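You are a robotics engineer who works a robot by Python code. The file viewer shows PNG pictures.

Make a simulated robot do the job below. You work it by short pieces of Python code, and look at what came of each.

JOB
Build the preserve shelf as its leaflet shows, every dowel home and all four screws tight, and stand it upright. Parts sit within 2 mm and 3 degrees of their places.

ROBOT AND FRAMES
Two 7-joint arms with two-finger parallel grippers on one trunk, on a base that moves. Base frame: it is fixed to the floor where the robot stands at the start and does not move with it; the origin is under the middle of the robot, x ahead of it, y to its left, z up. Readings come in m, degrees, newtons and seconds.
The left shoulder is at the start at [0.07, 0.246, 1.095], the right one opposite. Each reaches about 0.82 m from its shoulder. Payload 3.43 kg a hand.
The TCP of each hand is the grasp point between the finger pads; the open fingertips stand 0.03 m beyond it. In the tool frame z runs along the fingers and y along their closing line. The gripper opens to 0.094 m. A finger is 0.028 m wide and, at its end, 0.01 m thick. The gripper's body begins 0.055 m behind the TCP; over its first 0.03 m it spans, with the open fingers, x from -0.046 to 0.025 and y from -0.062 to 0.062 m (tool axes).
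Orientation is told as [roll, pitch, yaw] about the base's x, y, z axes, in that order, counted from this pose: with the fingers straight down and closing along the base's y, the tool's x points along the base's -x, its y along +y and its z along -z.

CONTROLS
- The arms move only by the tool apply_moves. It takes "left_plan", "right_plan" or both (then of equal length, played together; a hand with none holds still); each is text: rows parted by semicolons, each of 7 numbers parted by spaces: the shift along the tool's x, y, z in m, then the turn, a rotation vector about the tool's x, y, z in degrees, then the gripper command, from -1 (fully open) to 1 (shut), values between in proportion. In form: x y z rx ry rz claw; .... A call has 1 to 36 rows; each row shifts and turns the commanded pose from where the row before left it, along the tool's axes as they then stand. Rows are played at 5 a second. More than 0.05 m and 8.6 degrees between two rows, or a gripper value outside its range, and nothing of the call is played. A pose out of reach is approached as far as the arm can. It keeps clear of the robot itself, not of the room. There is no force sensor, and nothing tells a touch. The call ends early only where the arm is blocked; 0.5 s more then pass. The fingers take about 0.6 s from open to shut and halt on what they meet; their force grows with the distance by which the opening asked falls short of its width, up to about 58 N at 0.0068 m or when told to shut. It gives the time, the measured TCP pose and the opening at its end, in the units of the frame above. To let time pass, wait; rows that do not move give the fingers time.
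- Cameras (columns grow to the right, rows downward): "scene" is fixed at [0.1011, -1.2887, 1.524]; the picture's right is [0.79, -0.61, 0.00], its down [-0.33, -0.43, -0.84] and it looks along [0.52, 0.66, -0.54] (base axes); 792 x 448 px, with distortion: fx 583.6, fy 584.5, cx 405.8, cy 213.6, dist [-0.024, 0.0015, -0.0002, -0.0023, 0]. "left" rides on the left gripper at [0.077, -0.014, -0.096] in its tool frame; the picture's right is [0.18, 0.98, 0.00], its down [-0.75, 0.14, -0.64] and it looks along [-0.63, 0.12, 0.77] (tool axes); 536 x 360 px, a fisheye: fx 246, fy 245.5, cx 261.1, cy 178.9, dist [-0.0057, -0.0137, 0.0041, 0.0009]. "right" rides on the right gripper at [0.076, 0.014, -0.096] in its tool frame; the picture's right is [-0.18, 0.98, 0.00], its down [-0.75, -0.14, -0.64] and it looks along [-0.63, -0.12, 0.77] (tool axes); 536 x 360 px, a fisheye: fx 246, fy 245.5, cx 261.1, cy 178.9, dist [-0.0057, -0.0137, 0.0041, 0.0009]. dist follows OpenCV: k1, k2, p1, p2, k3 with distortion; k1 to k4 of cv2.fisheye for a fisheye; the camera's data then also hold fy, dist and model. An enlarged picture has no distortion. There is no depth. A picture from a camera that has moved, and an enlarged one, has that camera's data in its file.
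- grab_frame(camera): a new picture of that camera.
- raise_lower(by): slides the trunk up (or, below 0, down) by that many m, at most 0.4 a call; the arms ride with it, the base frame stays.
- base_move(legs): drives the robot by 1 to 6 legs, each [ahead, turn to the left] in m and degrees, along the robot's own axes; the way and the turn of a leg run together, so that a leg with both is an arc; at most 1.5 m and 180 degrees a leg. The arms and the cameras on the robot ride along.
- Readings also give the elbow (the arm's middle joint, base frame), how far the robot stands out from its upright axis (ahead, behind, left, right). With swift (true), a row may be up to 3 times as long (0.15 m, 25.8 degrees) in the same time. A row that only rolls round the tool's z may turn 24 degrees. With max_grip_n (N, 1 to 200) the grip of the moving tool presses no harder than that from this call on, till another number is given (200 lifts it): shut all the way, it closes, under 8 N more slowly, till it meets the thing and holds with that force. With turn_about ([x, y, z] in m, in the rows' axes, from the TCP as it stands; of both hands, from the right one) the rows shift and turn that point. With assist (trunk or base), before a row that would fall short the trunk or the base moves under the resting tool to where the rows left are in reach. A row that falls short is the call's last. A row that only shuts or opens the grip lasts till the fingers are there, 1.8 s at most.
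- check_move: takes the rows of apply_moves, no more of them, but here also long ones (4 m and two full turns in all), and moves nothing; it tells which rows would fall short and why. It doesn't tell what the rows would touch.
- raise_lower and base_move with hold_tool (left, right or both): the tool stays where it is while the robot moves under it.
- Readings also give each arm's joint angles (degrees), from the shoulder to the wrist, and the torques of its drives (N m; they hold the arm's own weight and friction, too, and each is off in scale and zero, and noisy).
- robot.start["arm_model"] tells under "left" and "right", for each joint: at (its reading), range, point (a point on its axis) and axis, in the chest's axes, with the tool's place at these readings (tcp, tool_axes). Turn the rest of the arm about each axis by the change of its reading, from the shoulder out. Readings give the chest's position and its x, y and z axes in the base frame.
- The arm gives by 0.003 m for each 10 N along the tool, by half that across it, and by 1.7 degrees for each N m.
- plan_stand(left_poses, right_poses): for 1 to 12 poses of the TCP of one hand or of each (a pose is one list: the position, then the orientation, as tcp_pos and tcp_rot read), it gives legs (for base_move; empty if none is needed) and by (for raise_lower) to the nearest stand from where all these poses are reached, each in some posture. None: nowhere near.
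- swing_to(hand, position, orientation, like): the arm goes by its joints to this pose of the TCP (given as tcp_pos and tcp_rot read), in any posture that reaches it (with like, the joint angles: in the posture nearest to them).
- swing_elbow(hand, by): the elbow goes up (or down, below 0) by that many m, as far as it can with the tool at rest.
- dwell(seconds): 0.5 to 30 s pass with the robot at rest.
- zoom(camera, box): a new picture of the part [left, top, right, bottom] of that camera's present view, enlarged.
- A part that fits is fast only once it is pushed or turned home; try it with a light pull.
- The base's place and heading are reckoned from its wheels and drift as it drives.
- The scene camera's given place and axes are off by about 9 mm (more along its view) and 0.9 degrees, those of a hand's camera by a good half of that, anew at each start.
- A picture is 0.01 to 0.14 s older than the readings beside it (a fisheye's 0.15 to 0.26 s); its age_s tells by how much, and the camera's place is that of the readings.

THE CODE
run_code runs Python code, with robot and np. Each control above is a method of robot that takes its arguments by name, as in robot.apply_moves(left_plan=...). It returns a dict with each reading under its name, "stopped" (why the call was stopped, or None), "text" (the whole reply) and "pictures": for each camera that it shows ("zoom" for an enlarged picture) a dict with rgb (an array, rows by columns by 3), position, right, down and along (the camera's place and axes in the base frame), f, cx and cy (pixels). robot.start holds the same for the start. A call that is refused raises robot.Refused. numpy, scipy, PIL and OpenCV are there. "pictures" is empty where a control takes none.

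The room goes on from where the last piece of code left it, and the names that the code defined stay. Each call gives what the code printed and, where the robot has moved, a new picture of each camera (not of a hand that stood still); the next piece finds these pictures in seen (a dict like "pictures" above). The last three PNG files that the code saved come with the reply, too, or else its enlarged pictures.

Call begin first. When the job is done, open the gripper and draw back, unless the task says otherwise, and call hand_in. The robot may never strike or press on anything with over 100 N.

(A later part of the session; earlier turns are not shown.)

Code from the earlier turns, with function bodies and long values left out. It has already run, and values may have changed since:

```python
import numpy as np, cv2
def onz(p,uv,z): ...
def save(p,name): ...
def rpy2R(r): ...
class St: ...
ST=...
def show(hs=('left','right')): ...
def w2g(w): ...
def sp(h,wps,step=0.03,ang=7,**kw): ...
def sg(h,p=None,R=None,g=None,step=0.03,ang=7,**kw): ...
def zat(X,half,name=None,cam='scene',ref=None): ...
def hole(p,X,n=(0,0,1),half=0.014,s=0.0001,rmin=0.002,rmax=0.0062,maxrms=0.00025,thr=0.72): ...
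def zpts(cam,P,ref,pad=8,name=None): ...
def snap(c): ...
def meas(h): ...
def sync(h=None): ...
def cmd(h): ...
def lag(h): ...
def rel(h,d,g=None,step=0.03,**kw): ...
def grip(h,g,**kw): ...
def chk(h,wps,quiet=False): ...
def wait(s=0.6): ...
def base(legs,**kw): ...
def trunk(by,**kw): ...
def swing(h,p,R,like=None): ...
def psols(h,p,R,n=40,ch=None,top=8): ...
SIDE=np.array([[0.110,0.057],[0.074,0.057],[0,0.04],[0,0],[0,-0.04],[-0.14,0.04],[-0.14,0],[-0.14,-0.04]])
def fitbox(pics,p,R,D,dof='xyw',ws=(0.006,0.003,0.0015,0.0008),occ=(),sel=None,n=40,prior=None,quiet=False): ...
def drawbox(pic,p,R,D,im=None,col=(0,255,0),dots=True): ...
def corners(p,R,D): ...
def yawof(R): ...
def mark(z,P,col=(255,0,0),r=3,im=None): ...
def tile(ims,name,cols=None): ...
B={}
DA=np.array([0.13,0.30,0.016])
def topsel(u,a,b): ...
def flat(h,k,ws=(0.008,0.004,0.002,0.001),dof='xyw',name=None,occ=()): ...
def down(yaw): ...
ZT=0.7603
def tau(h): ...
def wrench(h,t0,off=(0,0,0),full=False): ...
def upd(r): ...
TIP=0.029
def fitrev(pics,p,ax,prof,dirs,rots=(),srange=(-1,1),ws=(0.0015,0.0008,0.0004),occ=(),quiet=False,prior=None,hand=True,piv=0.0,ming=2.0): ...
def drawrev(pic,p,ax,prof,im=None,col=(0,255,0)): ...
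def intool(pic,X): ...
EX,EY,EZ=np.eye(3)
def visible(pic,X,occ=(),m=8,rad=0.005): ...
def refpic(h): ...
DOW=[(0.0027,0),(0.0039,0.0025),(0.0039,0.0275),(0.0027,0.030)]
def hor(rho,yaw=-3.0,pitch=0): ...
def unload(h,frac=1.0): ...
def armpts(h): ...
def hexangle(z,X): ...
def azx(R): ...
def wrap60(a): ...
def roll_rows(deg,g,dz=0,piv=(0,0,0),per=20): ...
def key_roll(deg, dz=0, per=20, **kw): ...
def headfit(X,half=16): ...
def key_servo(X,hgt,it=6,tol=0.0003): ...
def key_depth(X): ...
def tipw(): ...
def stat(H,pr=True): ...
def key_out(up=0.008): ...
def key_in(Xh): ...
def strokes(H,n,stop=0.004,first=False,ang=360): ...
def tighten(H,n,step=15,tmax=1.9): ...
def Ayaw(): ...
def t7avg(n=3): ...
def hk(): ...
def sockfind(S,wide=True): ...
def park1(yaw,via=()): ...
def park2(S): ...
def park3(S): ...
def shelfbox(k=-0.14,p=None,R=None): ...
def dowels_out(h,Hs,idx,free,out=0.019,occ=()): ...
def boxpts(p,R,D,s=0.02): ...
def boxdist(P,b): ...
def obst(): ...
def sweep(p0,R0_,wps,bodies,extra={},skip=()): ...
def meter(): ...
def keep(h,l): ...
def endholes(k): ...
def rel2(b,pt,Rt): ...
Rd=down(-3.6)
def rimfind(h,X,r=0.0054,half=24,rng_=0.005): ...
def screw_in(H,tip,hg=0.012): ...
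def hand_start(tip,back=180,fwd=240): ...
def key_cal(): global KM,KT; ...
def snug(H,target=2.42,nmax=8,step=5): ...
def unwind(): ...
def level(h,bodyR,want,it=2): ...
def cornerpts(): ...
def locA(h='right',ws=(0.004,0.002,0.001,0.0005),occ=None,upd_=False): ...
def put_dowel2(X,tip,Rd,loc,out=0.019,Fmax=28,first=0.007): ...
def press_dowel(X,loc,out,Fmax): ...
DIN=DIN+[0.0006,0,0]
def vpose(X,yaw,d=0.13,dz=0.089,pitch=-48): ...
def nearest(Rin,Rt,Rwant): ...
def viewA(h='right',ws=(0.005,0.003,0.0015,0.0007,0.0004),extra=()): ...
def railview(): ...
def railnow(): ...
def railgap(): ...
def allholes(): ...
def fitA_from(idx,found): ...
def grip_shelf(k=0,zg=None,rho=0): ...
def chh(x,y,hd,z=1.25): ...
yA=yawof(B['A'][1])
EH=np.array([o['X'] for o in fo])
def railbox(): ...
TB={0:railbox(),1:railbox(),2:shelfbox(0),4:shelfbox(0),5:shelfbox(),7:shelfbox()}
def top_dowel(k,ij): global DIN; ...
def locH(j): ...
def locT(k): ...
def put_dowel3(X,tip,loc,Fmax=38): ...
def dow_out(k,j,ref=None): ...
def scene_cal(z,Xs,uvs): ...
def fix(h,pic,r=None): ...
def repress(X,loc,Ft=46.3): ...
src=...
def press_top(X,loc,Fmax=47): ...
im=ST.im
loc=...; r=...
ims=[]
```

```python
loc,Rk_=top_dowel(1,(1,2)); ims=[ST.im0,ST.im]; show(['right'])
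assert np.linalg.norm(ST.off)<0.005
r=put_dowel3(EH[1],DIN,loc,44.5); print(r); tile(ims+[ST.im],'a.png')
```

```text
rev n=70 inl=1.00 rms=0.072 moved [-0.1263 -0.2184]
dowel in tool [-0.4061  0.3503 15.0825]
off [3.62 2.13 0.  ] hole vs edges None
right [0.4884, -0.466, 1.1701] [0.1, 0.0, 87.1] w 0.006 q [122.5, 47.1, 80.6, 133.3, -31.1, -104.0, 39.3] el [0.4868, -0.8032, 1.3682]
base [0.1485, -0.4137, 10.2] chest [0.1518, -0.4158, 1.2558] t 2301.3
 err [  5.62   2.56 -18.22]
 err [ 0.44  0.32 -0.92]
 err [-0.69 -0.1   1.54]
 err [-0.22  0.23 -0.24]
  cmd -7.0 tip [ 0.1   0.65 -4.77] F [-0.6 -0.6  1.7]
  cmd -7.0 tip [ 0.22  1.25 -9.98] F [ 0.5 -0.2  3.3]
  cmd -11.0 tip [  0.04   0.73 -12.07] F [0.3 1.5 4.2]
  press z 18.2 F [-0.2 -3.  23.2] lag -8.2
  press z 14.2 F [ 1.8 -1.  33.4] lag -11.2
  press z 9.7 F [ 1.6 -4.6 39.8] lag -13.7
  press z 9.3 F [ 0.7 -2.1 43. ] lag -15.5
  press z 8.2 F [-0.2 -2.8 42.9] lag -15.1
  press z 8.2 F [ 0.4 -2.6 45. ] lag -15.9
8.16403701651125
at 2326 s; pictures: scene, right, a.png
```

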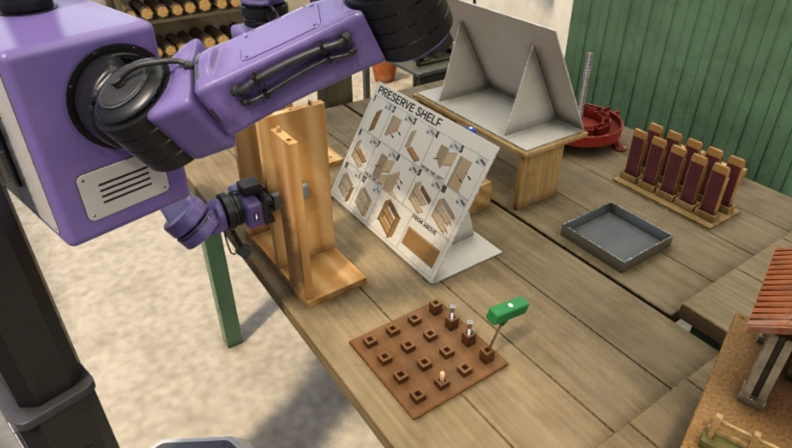

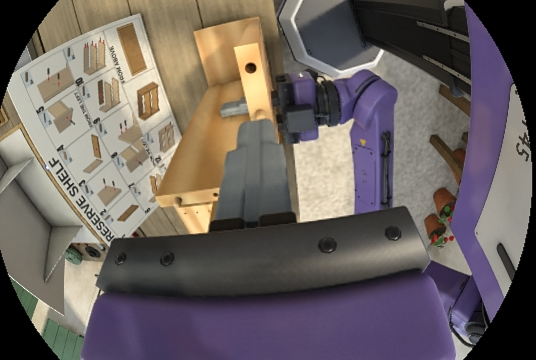

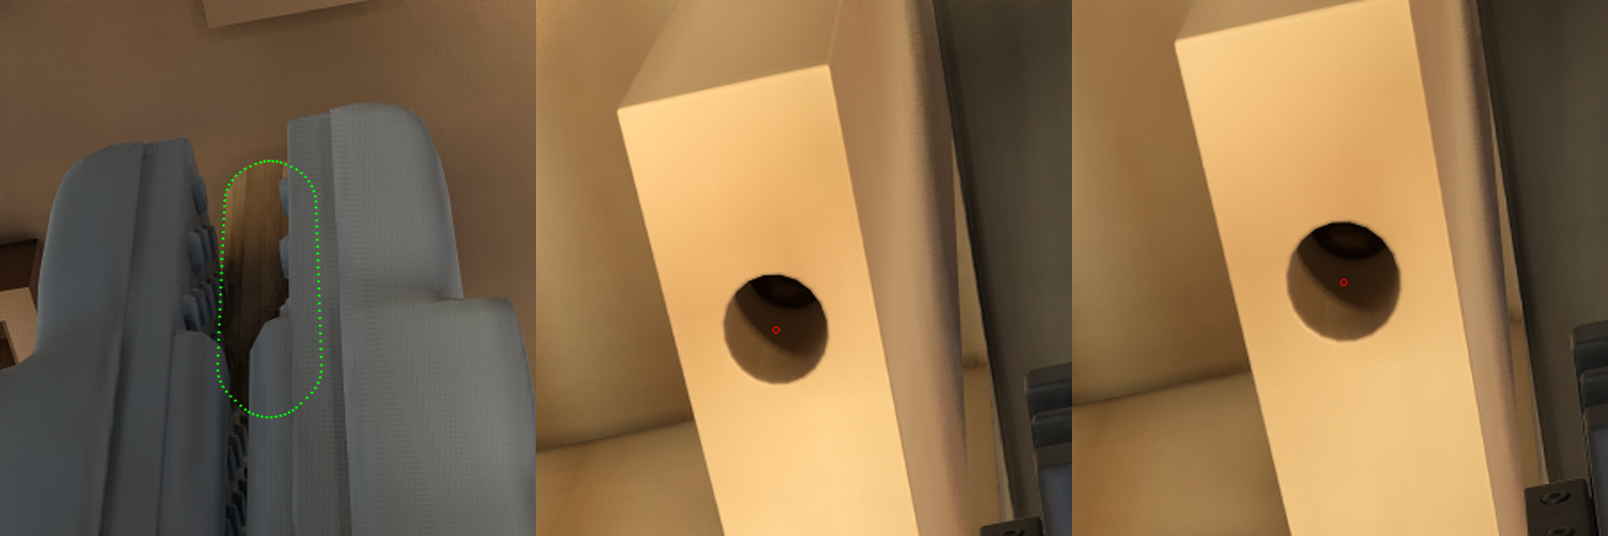

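```python
print(ST.off*1000); d=ST.off.copy(); EH[:2]+=d; TB[0]=railbox()
loc,Rk_=top_dowel(0,(1,3)); ims=[ST.im0,ST.im]
assert np.linalg.norm(ST.off)<0.003
r=put_dowel3(EH[0],DIN,loc,44.5); print(r); tile(ims+[ST.im],'a.png')
```

```text
[3.9192 1.7212 0.    ]
rev n=71 inl=1.00 rms=0.069 moved [-0.1299  0.5873]
dowel in tool [-0.0526 -0.5574 14.4389]
off [0.41 0.51 0.  ] hole vs edges None
 err [ -0.87   1.03 -17.46]
 err [ 0.87 -0.89 -0.49]
 err [ 0.6  -0.31 -0.59]
 err [ 0.66 -0.33 -0.59]
 err [ 0.9  -0.37  1.11]
 err [-0.98 -0.03 -0.48]
  cmd -7.0 tip [-0.05  0.43 -4.49] F [0.3 0.1 2. ]
  cmd -7.0 tip [  5.6   11.96 -11.5 ] F [-0.9 -1.   2.9]
  cmd -11.0 tip [  5.53  11.02 -14.59] F [-0.2 -0.9  3.6]
  press z 18.7 F [ 0.2 -2.1 21.4] lag -8.9
  press z 14.6 F [ 1.3 -2.4 28.8] lag -11.8
  press z 11.0 F [ 0.6 -4.5 39.9] lag -15.2
  press z 9.5 F [ 1.1 -4.  41.9] lag -16.8
  press z 8.6 F [ 0.7 -4.8 44.7] lag -17.0
8.608607037092764
at 2373 s; pictures: scene, right, left, a.png
```

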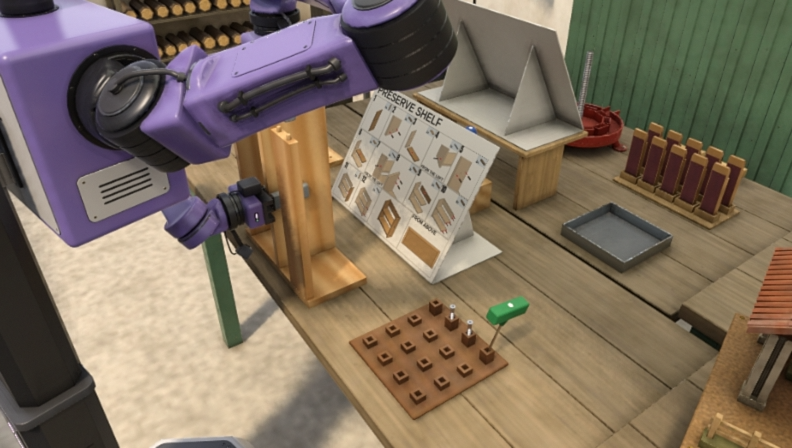

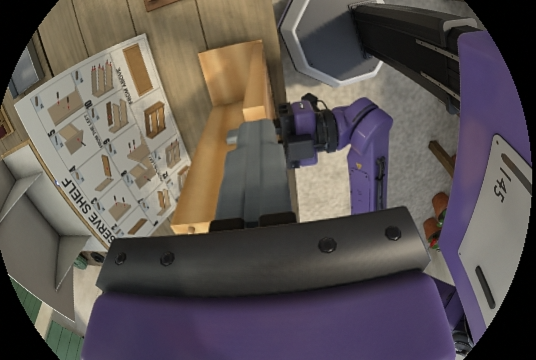

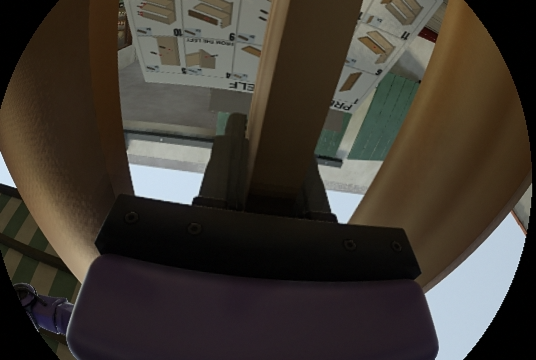

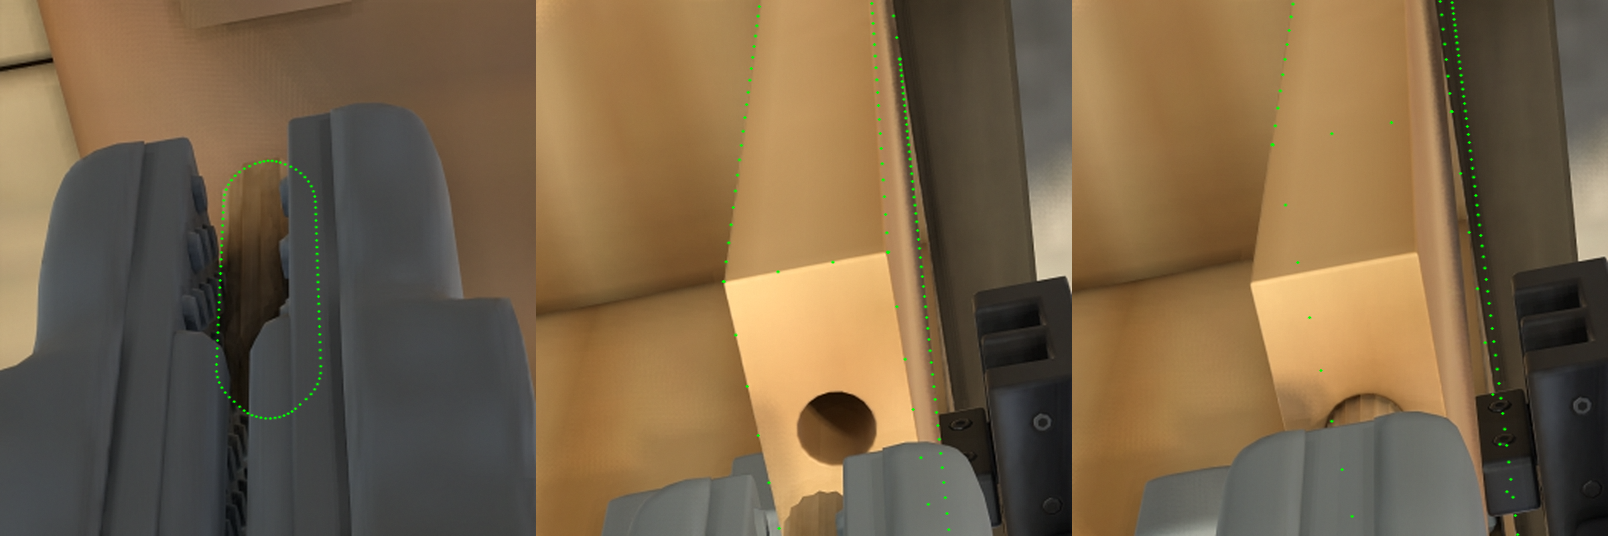

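```python
sp('right',[(cmd('right')[0]+[0,0,0.03],None),(np.array([0.54,-0.42,1.26]),down(yA),-1)],settle=0.6)
z=zpts('right',EH,refpic('right'),25); fo={i:hole(z,allholes()[i]+[0.003,0.001,0],half=0.012) for i in (3,6)}; fitA_from([3,6],[fo[i]['X'] for i in (3,6)]); yA=yawof(B['A'][1]); EH=allholes(); EH[:2]+=[0,-0.0006,0]
im0=mark(z,EH+[0,0,0.009],r=2)
TB={0:railbox(),1:railbox(),2:shelfbox(0),4:shelfbox(0),5:shelfbox(),7:shelfbox()}
def outs(ks):
    ims=[]; box=TB[ks[0]]; top=box[0]-box[1][:,1]*0.164
    P=np.array([top+box[1][:,0]*s*box[2][0]/2+[0,0,t] for s in(-1,1) for t in(-0.02,0.015)]); z=zpts('right',P,refpic('right'),8)
    occ=[(EH[k]+[0,0,0.005],np.eye(3),np.array([0.012,0.012,0.014])) for k in (0,1,2,4,5,7)]+[TB[k] for k in (0,2,5) if TB[k] is not box and np.linalg.norm(TB[k][0]-box[0])>0.01]
    f=fitbox([z],*box,dof='xyz',ws=(0.003,0.0015,0.0007,0.0004),n=120,occ=occ,sel=lambda q,a,b:q[1]<-0.85,prior=[3,3,1,1,1,1],quiet=True); d=f[0]-box[0]; im=drawbox(z,*f)
    for k in ks:
        X=EH[k]+d; p_,_=fitrev([z],X+[0,0,0.009],-EZ,DOW,[EZ],srange=(-1,0.003),ws=(0.002,0.001,0.0005),quiet=True); print(k,'out %.2f'%((p_-X)[2]*1000),ST.fit,'board off',np.round(d*1000,1)); im=drawrev(z,p_,-EZ,DOW,im,(255,0,0))
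    return im
sp('right',[(np.array([0.55,-0.50,1.24]),rpy2R([0,-20,50])),(np.array([0.555,-0.50,1.19]),rpy2R([0,-48,87]))],settle=0.6); show(['right'])
ims=[im0,outs([2,4]),outs([5,7])]; tile(ims,'a.png')
```

```text
A [ 0.5549 -0.3745  0.7683] -2.8385694628429783 res [[0.01, 0.18], [-0.01, -0.18]]
right [0.5542, -0.4996, 1.1895] [-0.1, -47.7, 86.7] w 0.0935 q [123.0, 85.5, 69.5, 137.1, -39.8, -62.7, -13.9] el [0.3652, -0.9195, 1.2744]
base [0.1485, -0.4137, 10.2] chest [0.1539, -0.4166, 1.2549] t 2380.9
2 out 9.17 (32, np.float64(0.875)) board off [ 0.9  0.  -0.7]
4 out 9.19 (31, np.float64(0.8064516129032258)) board off [ 0.9  0.  -0.7]
5 out 9.10 (31, np.float64(0.9032258064516129)) board off [ 0.8 -0.4 -0.3]
7 out 9.18 (31, np.float64(0.9354838709677419)) board off [ 0.8 -0.4 -0.3]
at 2381 s; pictures: scene, right, a.png
```

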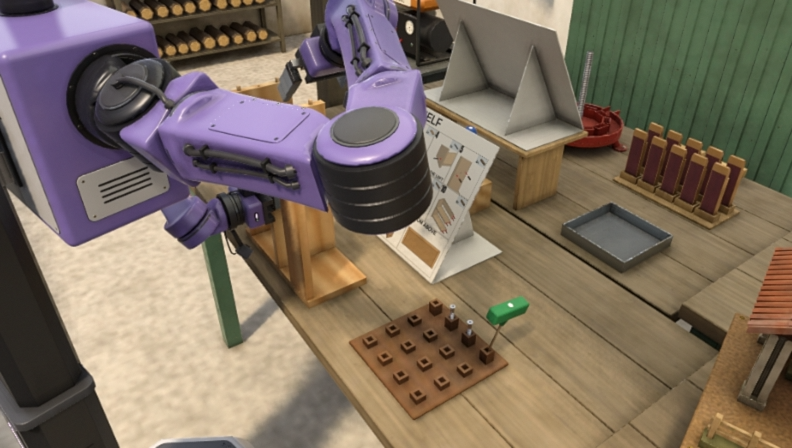

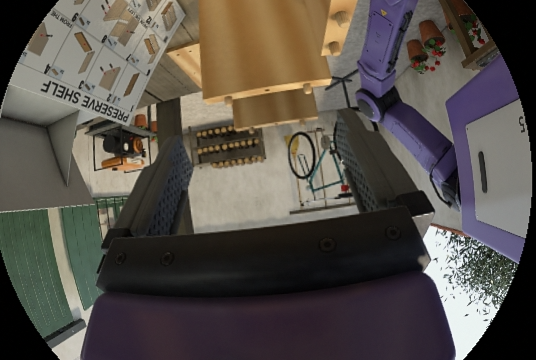

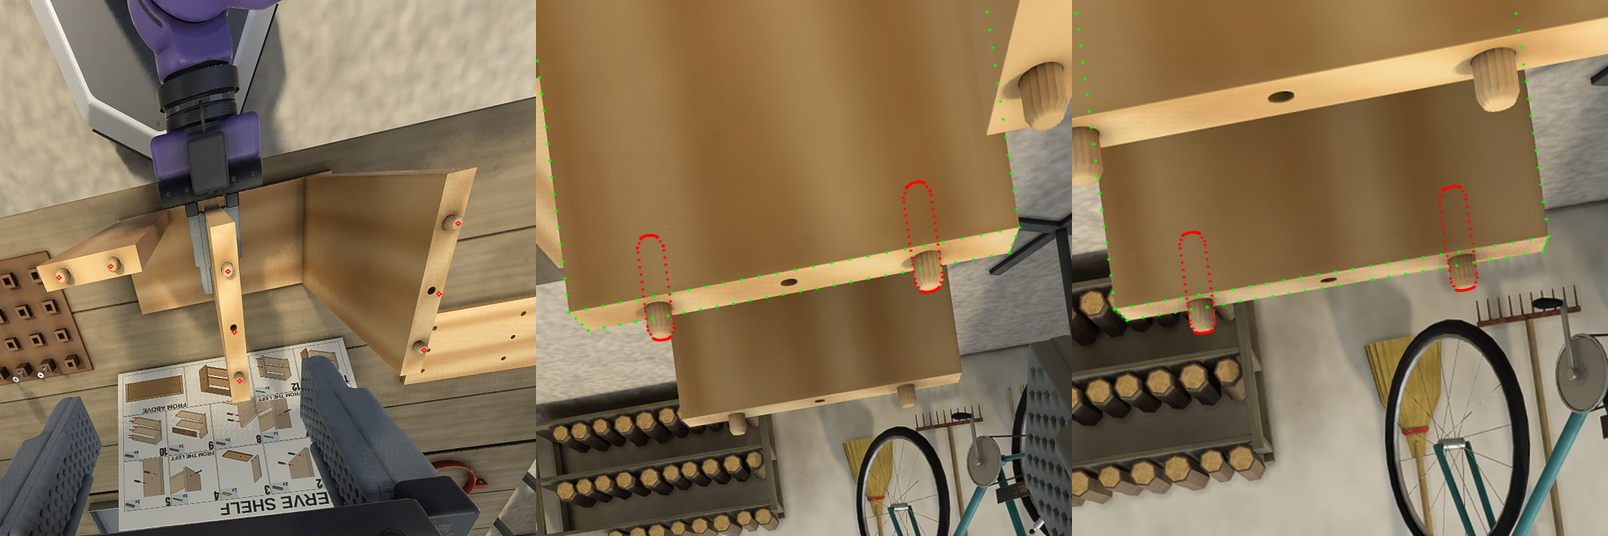

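```python
V=vpose((EH[0]+EH[1])/2,125,0.11,0.075)
sg('right',*V,settle=0.6); show(['right'])
save(outs([0,1]),'c.png')
```

```text
right [0.553, -0.5724, 1.1783] [0.1, -48.2, 125.1] w 0.0935 q [119.8, 80.5, 66.8, 117.7, -4.5, -100.7, -48.6] el [0.3882, -0.9101, 1.2808]
base [0.1485, -0.4137, 10.2] chest [0.1539, -0.4166, 1.2549] t 2383.2
0 out 9.17 (39, np.float64(0.7692307692307693)) board off [ 0.5  1.  -0.8]
1 out 9.24 (36, np.float64(0.8611111111111112)) board off [ 0.5  1.  -0.8]
at 2383 s; pictures: scene, right, left, c.png
```

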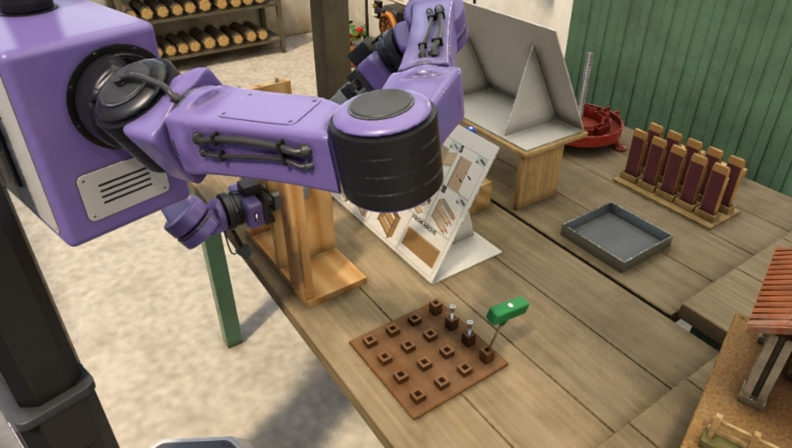

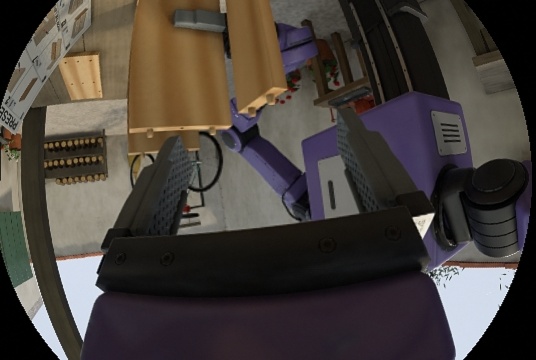

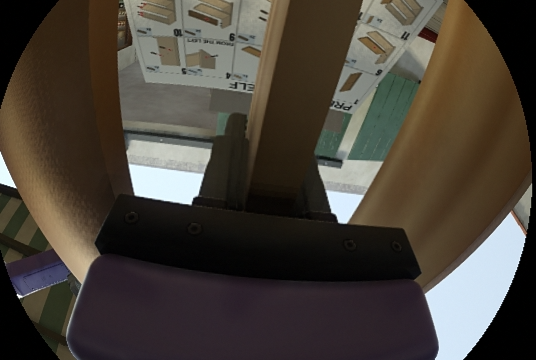

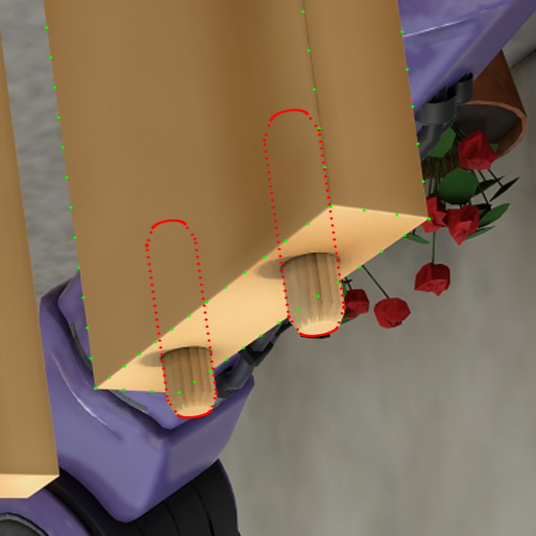

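```python
sp('right',[(np.array([0.56,-0.68,1.22]),rpy2R([0,-20,60])),(np.array([0.52,-0.76,1.18]),down(10))])
print(np.round(lag('left'),1)); unload('left'); grip('left',w2g(0.028),settle=0.5); grip('left',w2g(0.046),settle=0.5); sync('left')
p,R=cmd('left'); sp('left',[(p-R[:,2]*0.095,None,None,0.02)],settle=0.5); show(['left'])
base([[-0.12,-12]]); show()
```

```text
[-3.1 -0.6  0.7 -0.2  0.3 -0.2]
unloaded [-1.  -0.4  0.4 -0.1  0.  -0.1]
left [0.4432, -0.3865, 0.9383] [165.5, -89.9, -168.3] w 0.0462 q [25.6, 24.7, 72.4, 114.2, -109.0, 111.8, -120.1] el [0.2717, -0.0496, 1.0025]
base [0.1485, -0.4137, 10.2] chest [0.1547, -0.4165, 1.2536] t 2393.1
base [0.0316, -0.4275, -1.7] out [0.351, 0.272, 0.408, 0.598]
left [0.3235, -0.4575, 0.9378] [167.0, -89.9, 178.0] w 0.0462 q [25.7, 24.8, 72.4, 114.2, -108.9, 111.8, -120.0] el [0.2259, -0.0901, 1.0017]
right [0.3219, -0.839, 1.1798] [-0.2, 0.0, -2.1] w 0.0935 q [109.3, 106.1, 96.5, 133.8, -17.9, -145.6, 88.5] el [0.0334, -0.9586, 1.2386]
base [0.0316, -0.4275, -1.7] chest [0.034, -0.4258, 1.2533] t 2395.0
at 2395 s; pictures: scene, right, left
```

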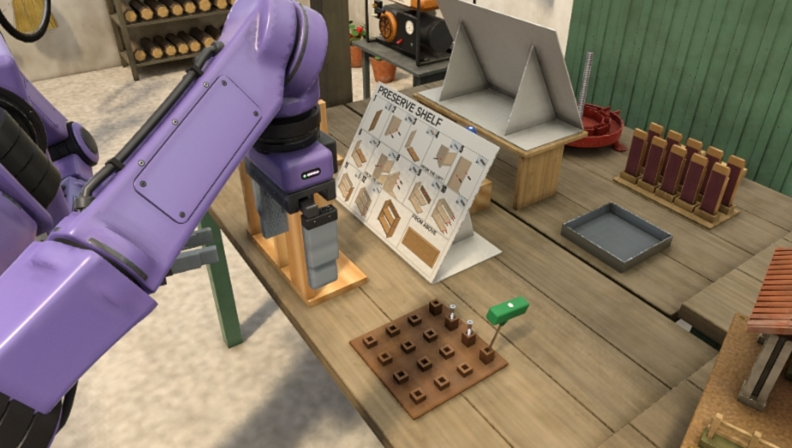

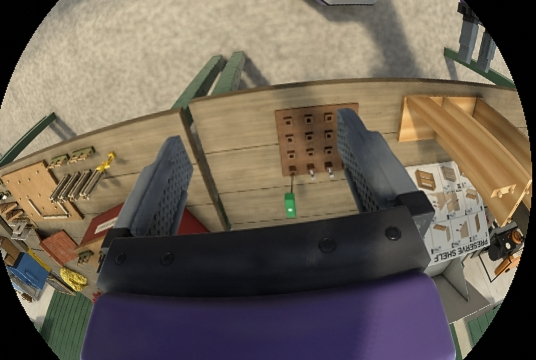

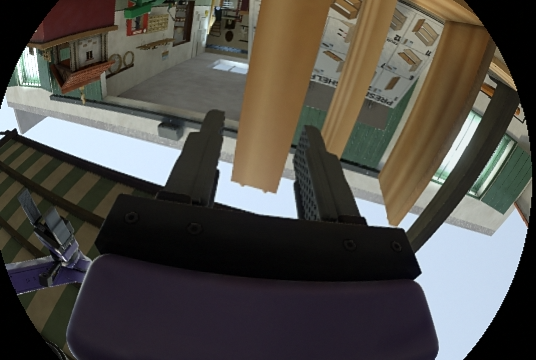

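```python
sp('left',[(np.array([0.42,-0.38,0.96]),hor(0,-3)),(np.array([0.43,-0.12,0.98]),None),(np.array([0.46,0.02,1.03]),hor(0,0,20),-1),(np.array([0.52,0.06,1.0]),down(0))],settle=0.5); show(['left'])
base([[0.26,0]])
sg('left',[0.83,0.07,0.97],rpy2R([0,-15,-3]),settle=0.6); show(['left'])
im=flat('left','B',ws=(0.012,0.008,0.004,0.002,0.001),name='c.png')
```

```text
left [0.5183, 0.059, 0.9996] [0.0, -0.2, 0.0] w 0.0935 q [115.3, -5.4, -51.5, 91.9, -137.0, 66.7, 94.6] el [0.3804, -0.1956, 1.3603]
base [0.0316, -0.4276, -1.7] chest [0.0321, -0.4272, 1.2533] t 2404.0
base [0.2911, -0.4336, -1.8] out [0.522, 0.272, 0.564, 0.599]
left [0.8298, 0.0681, 0.9701] [0.0, -14.8, -3.1] w 0.0935 q [113.5, 2.7, -45.8, 86.0, -120.3, 55.1, 85.1] el [0.6436, -0.1655, 1.3487]
base [0.2911, -0.4336, -1.8] chest [0.2933, -0.4346, 1.2537] t 2408.3
fit n=297 inl=0.52 rms=0.037 sd [0.0057 0.0096 0.0038]
B [0.8026 0.0756 0.7683] yaw -3.50
at 2408 s; pictures: scene, right, left, c.png
```

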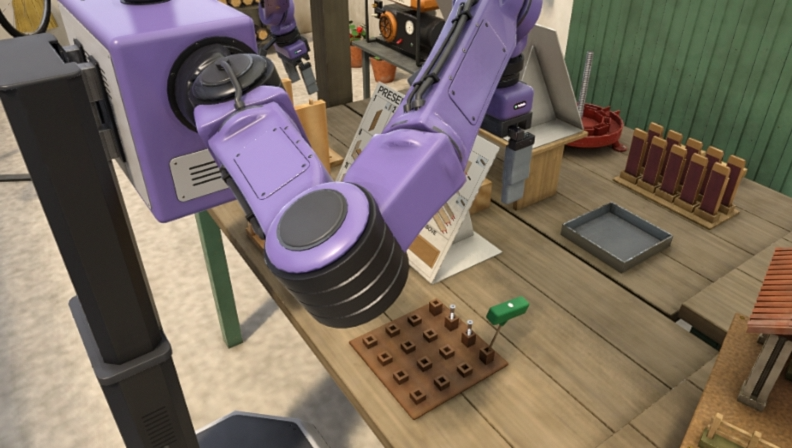

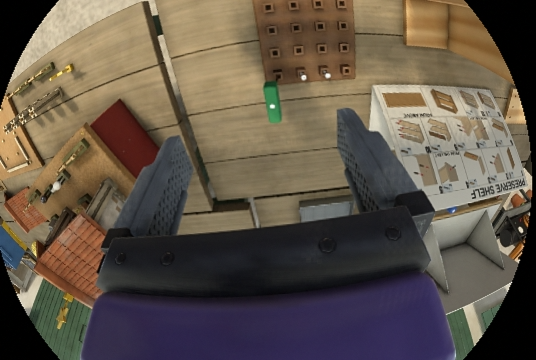

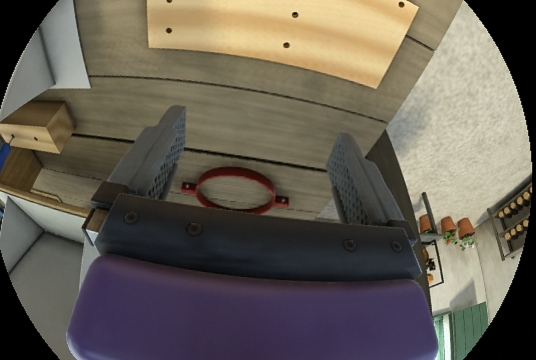

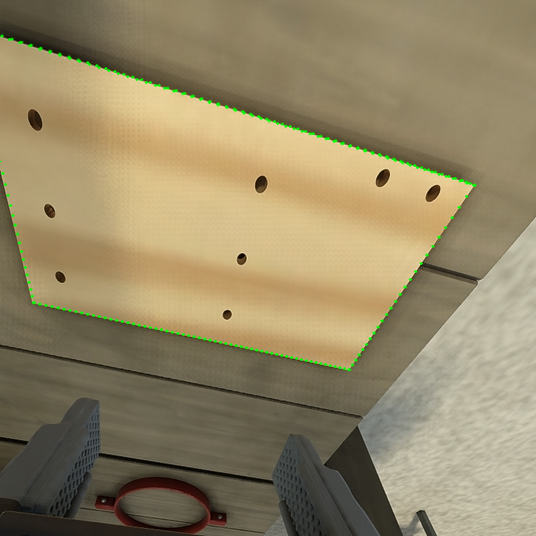

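```python
pB,RB,_=B['B']; Rh=rpy2R([0,-20,yawof(RB)]); ux=RB[:,0]
st=pB+ux*(0.065+0.0076+0.007); st[2]=ZT+0.0365
sp('left',[(st+[0,0,0.10],Rh)],settle=0.5); show(['left']); print(np.round(armpts('left'),3))
chk('left',[(st,None),(st-ux*0.25,None)])
def armclear(h,rad=(0.075,0.06,0.06,0.05)):
    P=armpts(h); seg=[(P[1],P[3],0.07),(P[3],P[5],0.06),(P[5],P[6],0.05)]; out={}
    for nm,b in (('s1',shelfbox()),('s2',shelfbox(0)),('rail',railbox()),('leaf',obst()['leaf'])):
        out[nm]=round(min(boxdist(np.linspace(a,c,15),b)-r for a,c,r in seg),3)
    print(h,out)
armclear('left'); armclear('right')
```

```text
left [0.8826, 0.071, 0.8977] [0.2, -20.1, -3.4] w 0.0935 q [100.1, 9.4, -40.1, 68.3, -112.5, 49.0, 87.8] el [0.6535, -0.1371, 1.2808]
base [0.2911, -0.4336, -1.8] chest [0.2934, -0.4346, 1.2541] t 2410.5
[[ 0.369 -0.26   1.254]
 [ 0.371 -0.19   1.254]
 [ 0.456 -0.179  1.269]
 [ 0.655 -0.134  1.281]
 [ 0.725 -0.069  1.225]
 [ 0.818  0.076  1.076]
 [ 0.837  0.075  1.025]]
every row is in reach
left {'s1': np.float64(0.106), 's2': np.float64(0.192), 'rail': np.float64(0.245), 'leaf': np.float64(0.152)}
right {'s1': np.float64(0.402), 's2': np.float64(0.279), 'rail': np.float64(0.188), 'leaf': np.float64(0.338)}
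at 2410 s; pictures: scene, left
```

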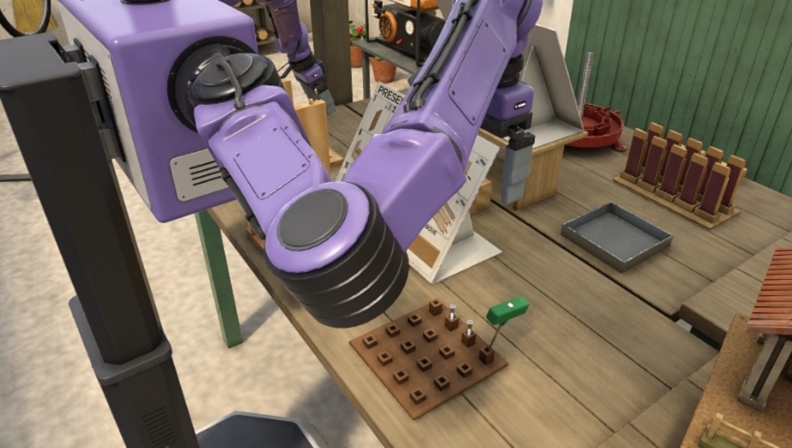

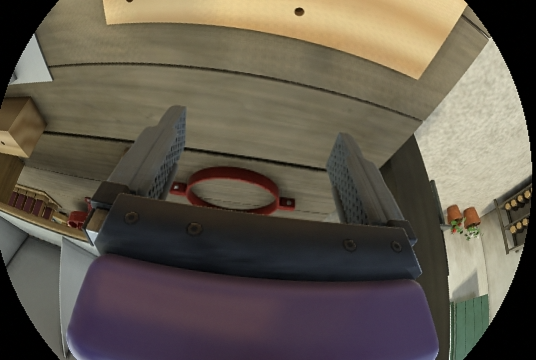

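```python
sg('left',st+[0,0,0.04],step=0.015,settle=0.5); armclear('left')
upd(robot.swing_elbow(hand='left',by=0.04)); wait(0.5); sync('left'); show(['left']); armclear('left')
sg('left',st,Rh,step=0.008,settle=0.5); armclear('left'); print(np.round(lag('left'),1),meas('left')[0])
for k in range(3):
    sg('left',st-ux*0.08*(k+1),step=0.008,settle=0.5); armclear('left'); print(np.round(lag('left'),1),meas('left')[0])
    if ST.bad: break
B['B']=(pB-ux*(0.24-0.007),RB,DA)
p,R=cmd('left'); sp('left',[(p+ux*0.008,None),(p+ux*0.008+[0,0,0.04],None,None,0.012),(np.array([0.57,0.09,0.99]),down(-3.5))],settle=0.6)
im=flat('left','B',ws=(0.012,0.008,0.004,0.002,0.001),name='c.png'); show(['left'])
```

```text
left {'s1': np.float64(0.091), 's2': np.float64(0.187), 'rail': np.float64(0.242), 'leaf': np.float64(0.118)}
left [0.8831, 0.0715, 0.8393] [0.0, -20.1, -3.4] w 0.0935 q [95.9, 26.1, -13.7, 57.9, -139.6, 31.3, 103.2] el [0.6328, -0.0643, 1.2596]
base [0.2911, -0.4336, -1.8] chest [0.2925, -0.4339, 1.2618] t 2414.2
left {'s1': np.float64(0.117), 's2': np.float64(0.204), 'rail': np.float64(0.253), 'leaf': np.float64(0.152)}
left {'s1': np.float64(0.099), 's2': np.float64(0.197), 'rail': np.float64(0.249), 'leaf': np.float64(0.131)}
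[ 0.2 -0.2  1.7  0.2 -0.1 -0.1] [0.8818 0.071  0.794 ]
left {'s1': np.float64(0.12), 's2': np.float64(0.198), 'rail': np.float64(0.247), 'leaf': np.float64(0.172)}
[-0.4 -0.1  0.4  0.   0.   0.1] [0.8029 0.0759 0.7961]
left {'s1': np.float64(0.128), 's2': np.float64(0.198), 'rail': np.float64(0.247), 'leaf': np.float64(0.209)}
[-0.1  1.2  0.3  0.1  0.1 -0. ] [0.7226 0.0786 0.7962]
left {'s1': np.float64(0.129), 's2': np.float64(0.198), 'rail': np.float64(0.247), 'leaf': np.float64(0.248)}
[-0.5 -0.8 -0.1 -0.  -0.   0. ] [0.6434 0.0868 0.7969]
fit n=271 inl=0.69 rms=0.145 sd [0.0159 0.0364 0.01  ]
B [0.5697 0.0895 0.7683] yaw -3.36 
left [0.57, 0.0931, 0.9898] [0.1, 0.0, -3.4] w 0.0935 q [142.6, 14.5, -53.8, 123.3, -143.1, 36.0, 75.6] el [0.5537, -0.1018, 1.4545]
base [0.2911, -0.4336, -1.8] chest [0.2918, -0.4335, 1.249] t 2429.0
at 2429 s; pictures: scene, left, c.png
```

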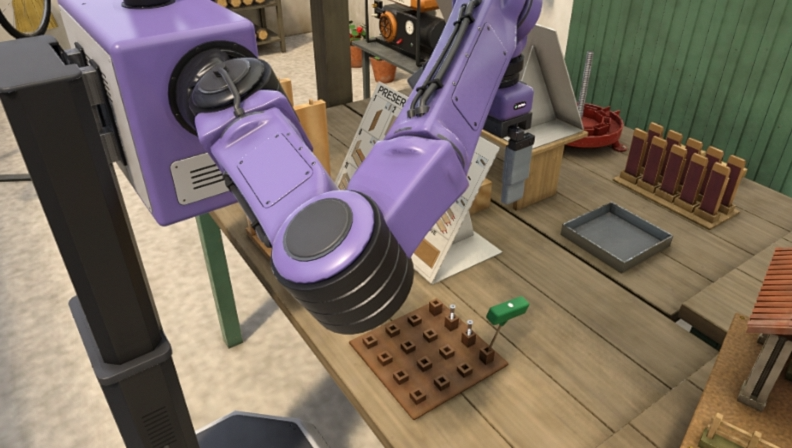

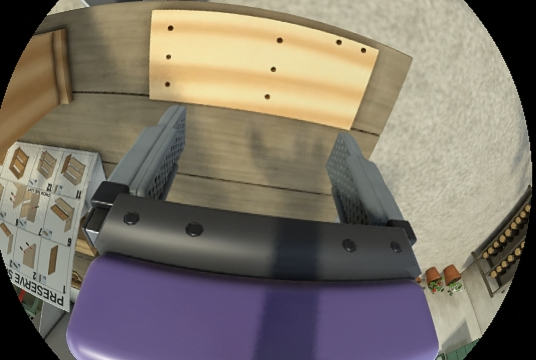

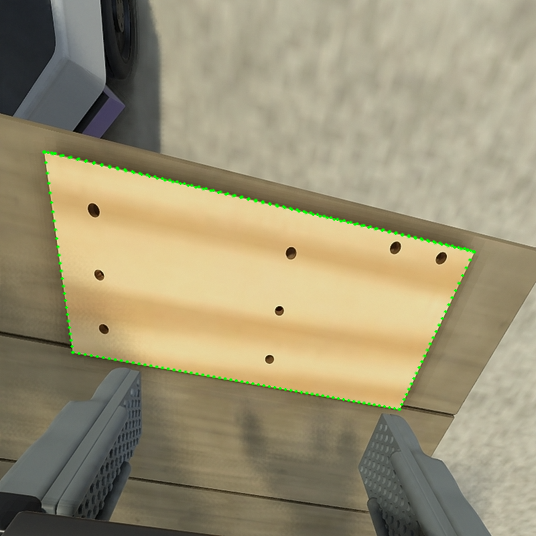

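```python
pB,RB,_=B['B']; z=zpts('left',corners(*B['B']),snap('left'),12)
TE=onz(z,[[20,119.5],[520,243]],ZT); print(TE); loc_=(TE-pB)@RB; print('edge in board frame',loc_)
HB=np.array([pB+RB@np.array([-b,(a+0.018),0.008]) for a,b in SIDE])
for X in HB:
    o=hole(z,X,half=0.01); print(None if o is None else (np.round((o['X']-X)@RB*1000,2),round(o['r']*1000,2)))
edge=loc_[:,0].mean(); pull=(-0.065-edge)+0.043; print(pull); assert 0.04<pull<0.075
ux=RB[:,0]; Rh=rpy2R([0,-20,yawof(RB)]); st=pB+ux*(0.065+0.0076+0.007); st[2]=ZT+0.0365
sp('left',[(st+[0,0,0.05],Rh),(st,None,None,0.008),(st-ux*(pull+0.007),None,None,0.006)],settle=0.5)
B['B']=(pB-ux*pull,RB,DA)
p,R=cmd('left'); sp('left',[(p+ux*0.008,None),(p+ux*0.008+[0,0,0.04],None,None,0.012),(np.array([0.54,0.09,0.99]),down(-3.5))],settle=0.6)
im=flat('left','B',ws=(0.008,0.004,0.002,0.001),name='c.png'); print(((TE-B['B'][0])@B['B'][1])[:,0]+0.065)
```

```text
[[ 0.4822 -0.075   0.7603]
 [ 0.5052  0.2834  0.7603]]
edge in board frame [[-0.0777 -0.1694 -0.008 ]
 [-0.0758  0.1898 -0.008 ]]
(array([0.18, 0.47, 0.  ]), np.float64(3.85))
(array([0.17, 0.42, 0.  ]), np.float64(3.84))
(array([0.23, 0.28, 0.  ]), np.float64(3.89))
(array([0.38, 0.24, 0.  ]), np.float64(3.52))
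(array([0.4 , 0.24, 0.  ]), np.float64(3.79))
(array([ 0.28, -0.05,  0.  ]), np.float64(3.87))
(array([ 0.33, -0.08,  0.  ]), np.float64(3.52))
(array([ 0.43, -0.06,  0.  ]), np.float64(3.85))
0.054769878042586664
fit n=320 inl=1.00 rms=0.105 sd [0.0078 0.0231 0.0051]
B [0.5165 0.0924 0.7683] yaw -3.63 
[0.0413 0.0415]
at 2438 s; pictures: scene, left, c.png
```

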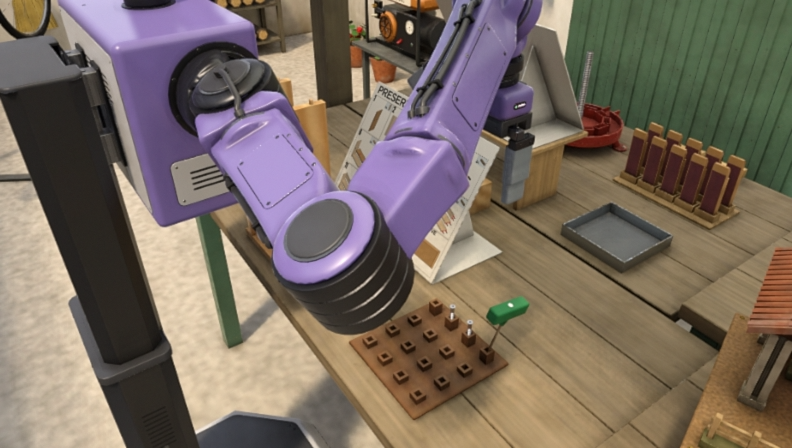

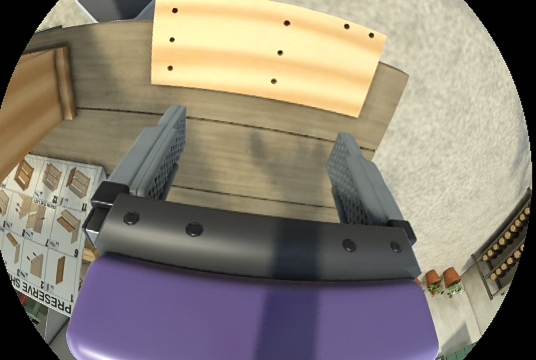

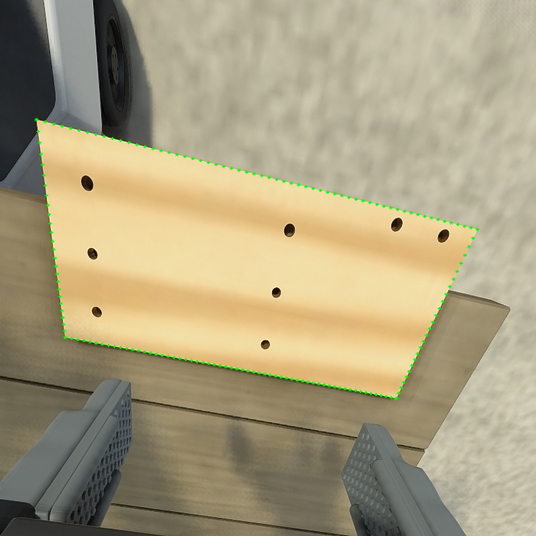

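```python
sg('left',[0.68,0.10,1.05],down(-3.5))
base([[-0.27,0]])
pB,RB,_=B['B']; yB=yawof(RB); Rg=hor(90,yB); Pg=pB+RB@np.array([-0.065+0.009,-0.032,0]); print(Pg)
S_=psols('left',np.array([0.39,0.08,0.97]),Rg,n=50,top=10)
swing('left',np.array([0.39,0.08,0.97]),Rg,like=[40,95,70,120,-106,75,-120]); show(['left'])
trunk(-0.12)
sg('left',Pg-Rg[:,2]*0.065,Rg,settle=0.6); show(['left'])
z=zpts('left',corners(*B['B']),refpic('left'),10)
f=fitbox([z],*B['B'],dof='xyzw',ws=(0.008,0.004,0.002,0.001),prior=[5,5,3,.1,.1,.5]); print((f[0]-pB)*1000,yawof(f[1])); save(drawbox(z,*f),'c.png')
```

```text
base [0.018, -0.425, -2.0] out [0.42, 0.272, 0.609, 0.599]
[0.4586 0.064  0.7683]
[ 40 105  72 111 109 -78 105] marg 33 elbow [0.03 0.53 0.03]
[ 85 115  41 111  88 -59 102] marg 32 elbow [-0.04  0.52 -0.01]
[ 139   67  -44  111 -109  107 -129] marg 31 elbow [0.15 0.52 0.06]
[ 136   66  -42  111  141 -109  121] marg 23 elbow [0.16 0.52 0.06]
[107 133  33 111  56 -40 111] marg 14 elbow [-0.1   0.47 -0.08]
[  38  -15  -75  111  -72 -136 -133] marg 8 elbow [ 0.24  0.2  -0.23]
[ 36 -16 -76 111   9 133 -52] marg 7 elbow [ 0.23  0.2  -0.24]
[ 26 -17 -85 111  25 121 -40] marg 6 elbow [ 0.19  0.19 -0.26]
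[  19  -18  -90  111  -72 -113 -140] marg 5 elbow [ 0.16  0.19 -0.27]
[ -51   22 -142  111  149   33  -36] marg 5 elbow [-0.12  0.37 -0.18]
left [0.3906, 0.08, 0.9693] [90.0, 0.1, -93.5] w 0.0935 q [49.5, 104.7, 64.5, 110.1, -116.1, 76.1, -118.2] el [0.0589, 0.1071, 1.2736]
base [0.018, -0.425, -2.0] chest [0.0147, -0.4241, 1.253] t 2447.6
chest [0.0139, -0.423, 1.1337]
left [0.3937, 0.0681, 0.7691] [90.1, 0.1, -93.7] w 0.0935 q [47.8, 86.7, 56.4, 96.1, -114.5, 90.8, -125.7] el [0.1201, 0.1048, 1.0939]
base [0.018, -0.425, -2.0] chest [0.0139, -0.423, 1.1337] t 2452.0
fit n=212 inl=0.78 rms=0.093 sd [0.1575 1.2516 0.0144 0.1119]
[13.1059 -4.5627  2.567 ] -3.0011617894830374
at 2452 s; pictures: scene, right, left, c.png
```

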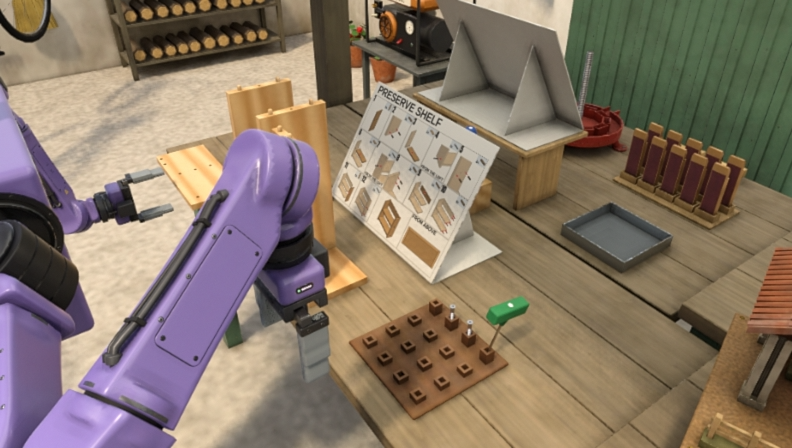

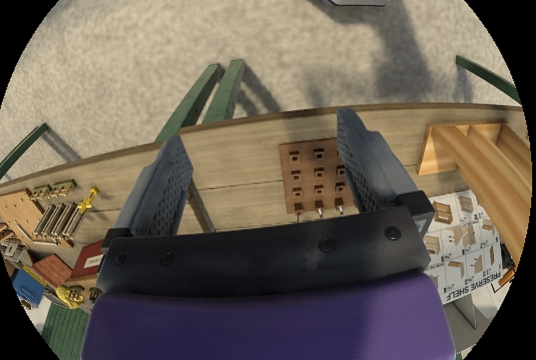

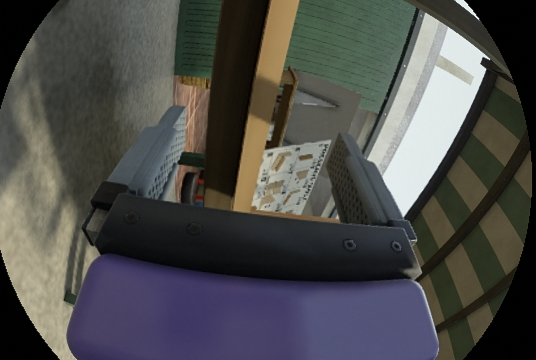

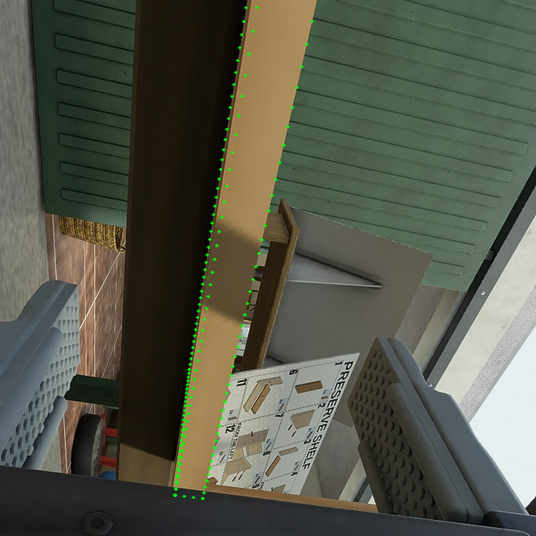

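```python
sg('left',Pg-Rg[:,2]*0.05+[0,-0.03,0.13],hor(90,yB,30),settle=0.6)
z=zpts('left',corners(*B['B']),refpic('left'),10)
f=fitbox([z],*B['B'],dof='xyw',ws=(0.008,0.004,0.002,0.001),sel=topsel); print((f[0]-pB)*1000,yawof(f[1])); im=drawbox(z,*f)
HB=np.array([f[0]+f[1]@np.array([-b,(a+0.018),0.008]) for a,b in SIDE])
for X in HB:
    if visible(z,X):
        o=hole(z,X,half=0.01); print(None if o is None else np.round((o['X']-X)*1000,2))
save(mark(z,HB,im=im),'c.png')
```

```text
fit n=135 inl=0.75 rms=0.048 sd [0.0185 0.0158 0.0124]
[-2.204  -2.1821  0.    ] -3.413273540926454
[-0.21  1.23  0.  ]
[0.07 1.11 0.  ]
[-0.48  0.39  0.  ]
[-0.17  0.23  0.  ]
at 2454 s; pictures: scene, left, c.png
```

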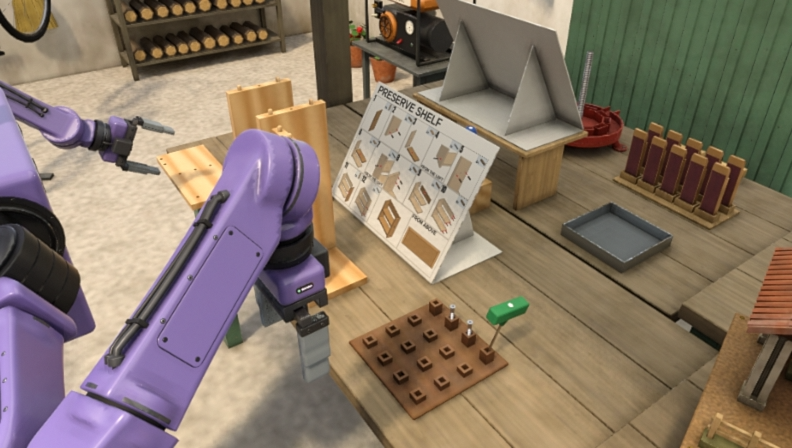

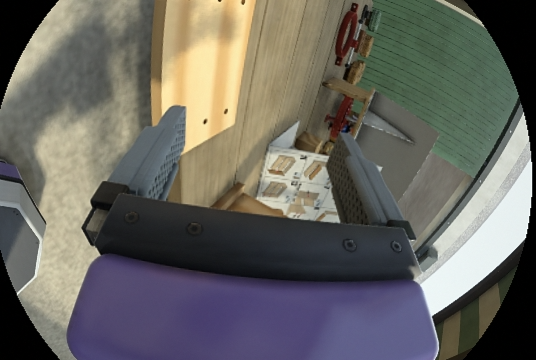

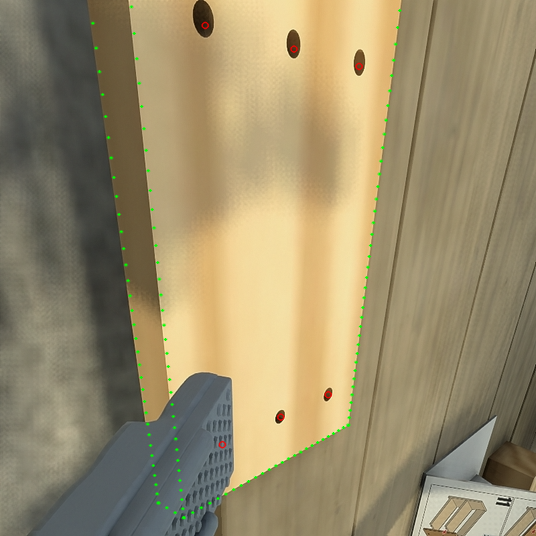

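```python
B['B']=(f[0]+[0,0.0007,0],f[1],DA); pB,RB,_=B['B']; yB=yawof(RB); Rg=hor(90,yB); Pg=pB+RB@np.array([-0.065+0.008,-0.032,0.0005])
sp('left',[(Pg-Rg[:,2]*0.065+[0,0,0.02],Rg,w2g(0.046)),(Pg-Rg[:,2]*0.055,Rg)],settle=0.6)
z=zpts('left',corners(*B['B']),refpic('left'),10)
f=fitbox([z],*B['B'],dof='z',ws=(0.003,0.002,0.001),sel=lambda u,a,b:a[0]<0 and b[0]<0 and a[2]>0); t=intool(z,f[0]); print((f[0]-pB)*1000,t*1000); im=drawbox(z,*f)
rel('left',z['tR']@np.array([t[0]-0.032,t[1],t[2]-0.057]),step=0.01,settle=0.6,free=False); print(np.round(lag('left'),1))
grip('left',w2g(0.028)); grip('left',1,settle=0.6); pt,Rt=meas('left'); print('w',ST.r['left_width'],np.round(lag('left'),1))
INH=(Rt.T@(f[0]-pt),Rt.T@f[1]); print(INH[0])
rel('left',[0,0,0.025],step=0.005,settle=0.6)
z2=zat(pB+[0,0,0.02],60); tile([im,z2['rgb']],'a.png'); print(ST.r['left_width'])
```

```text
fit n=57 inl=0.91 rms=0.033 sd [0.0072]
[0.     0.     0.9787] [ 34.2184   0.8799 112.085 ]
[-0.9  0.  -0.5 -0.   0.1  0. ]
w 0.0204 [-0.9 -0.1 -0.   0.   0.2 -0. ]
[ 0.0305 -0.0004  0.0561]
0.0204
at 2463 s; pictures: scene, left, a.png
```

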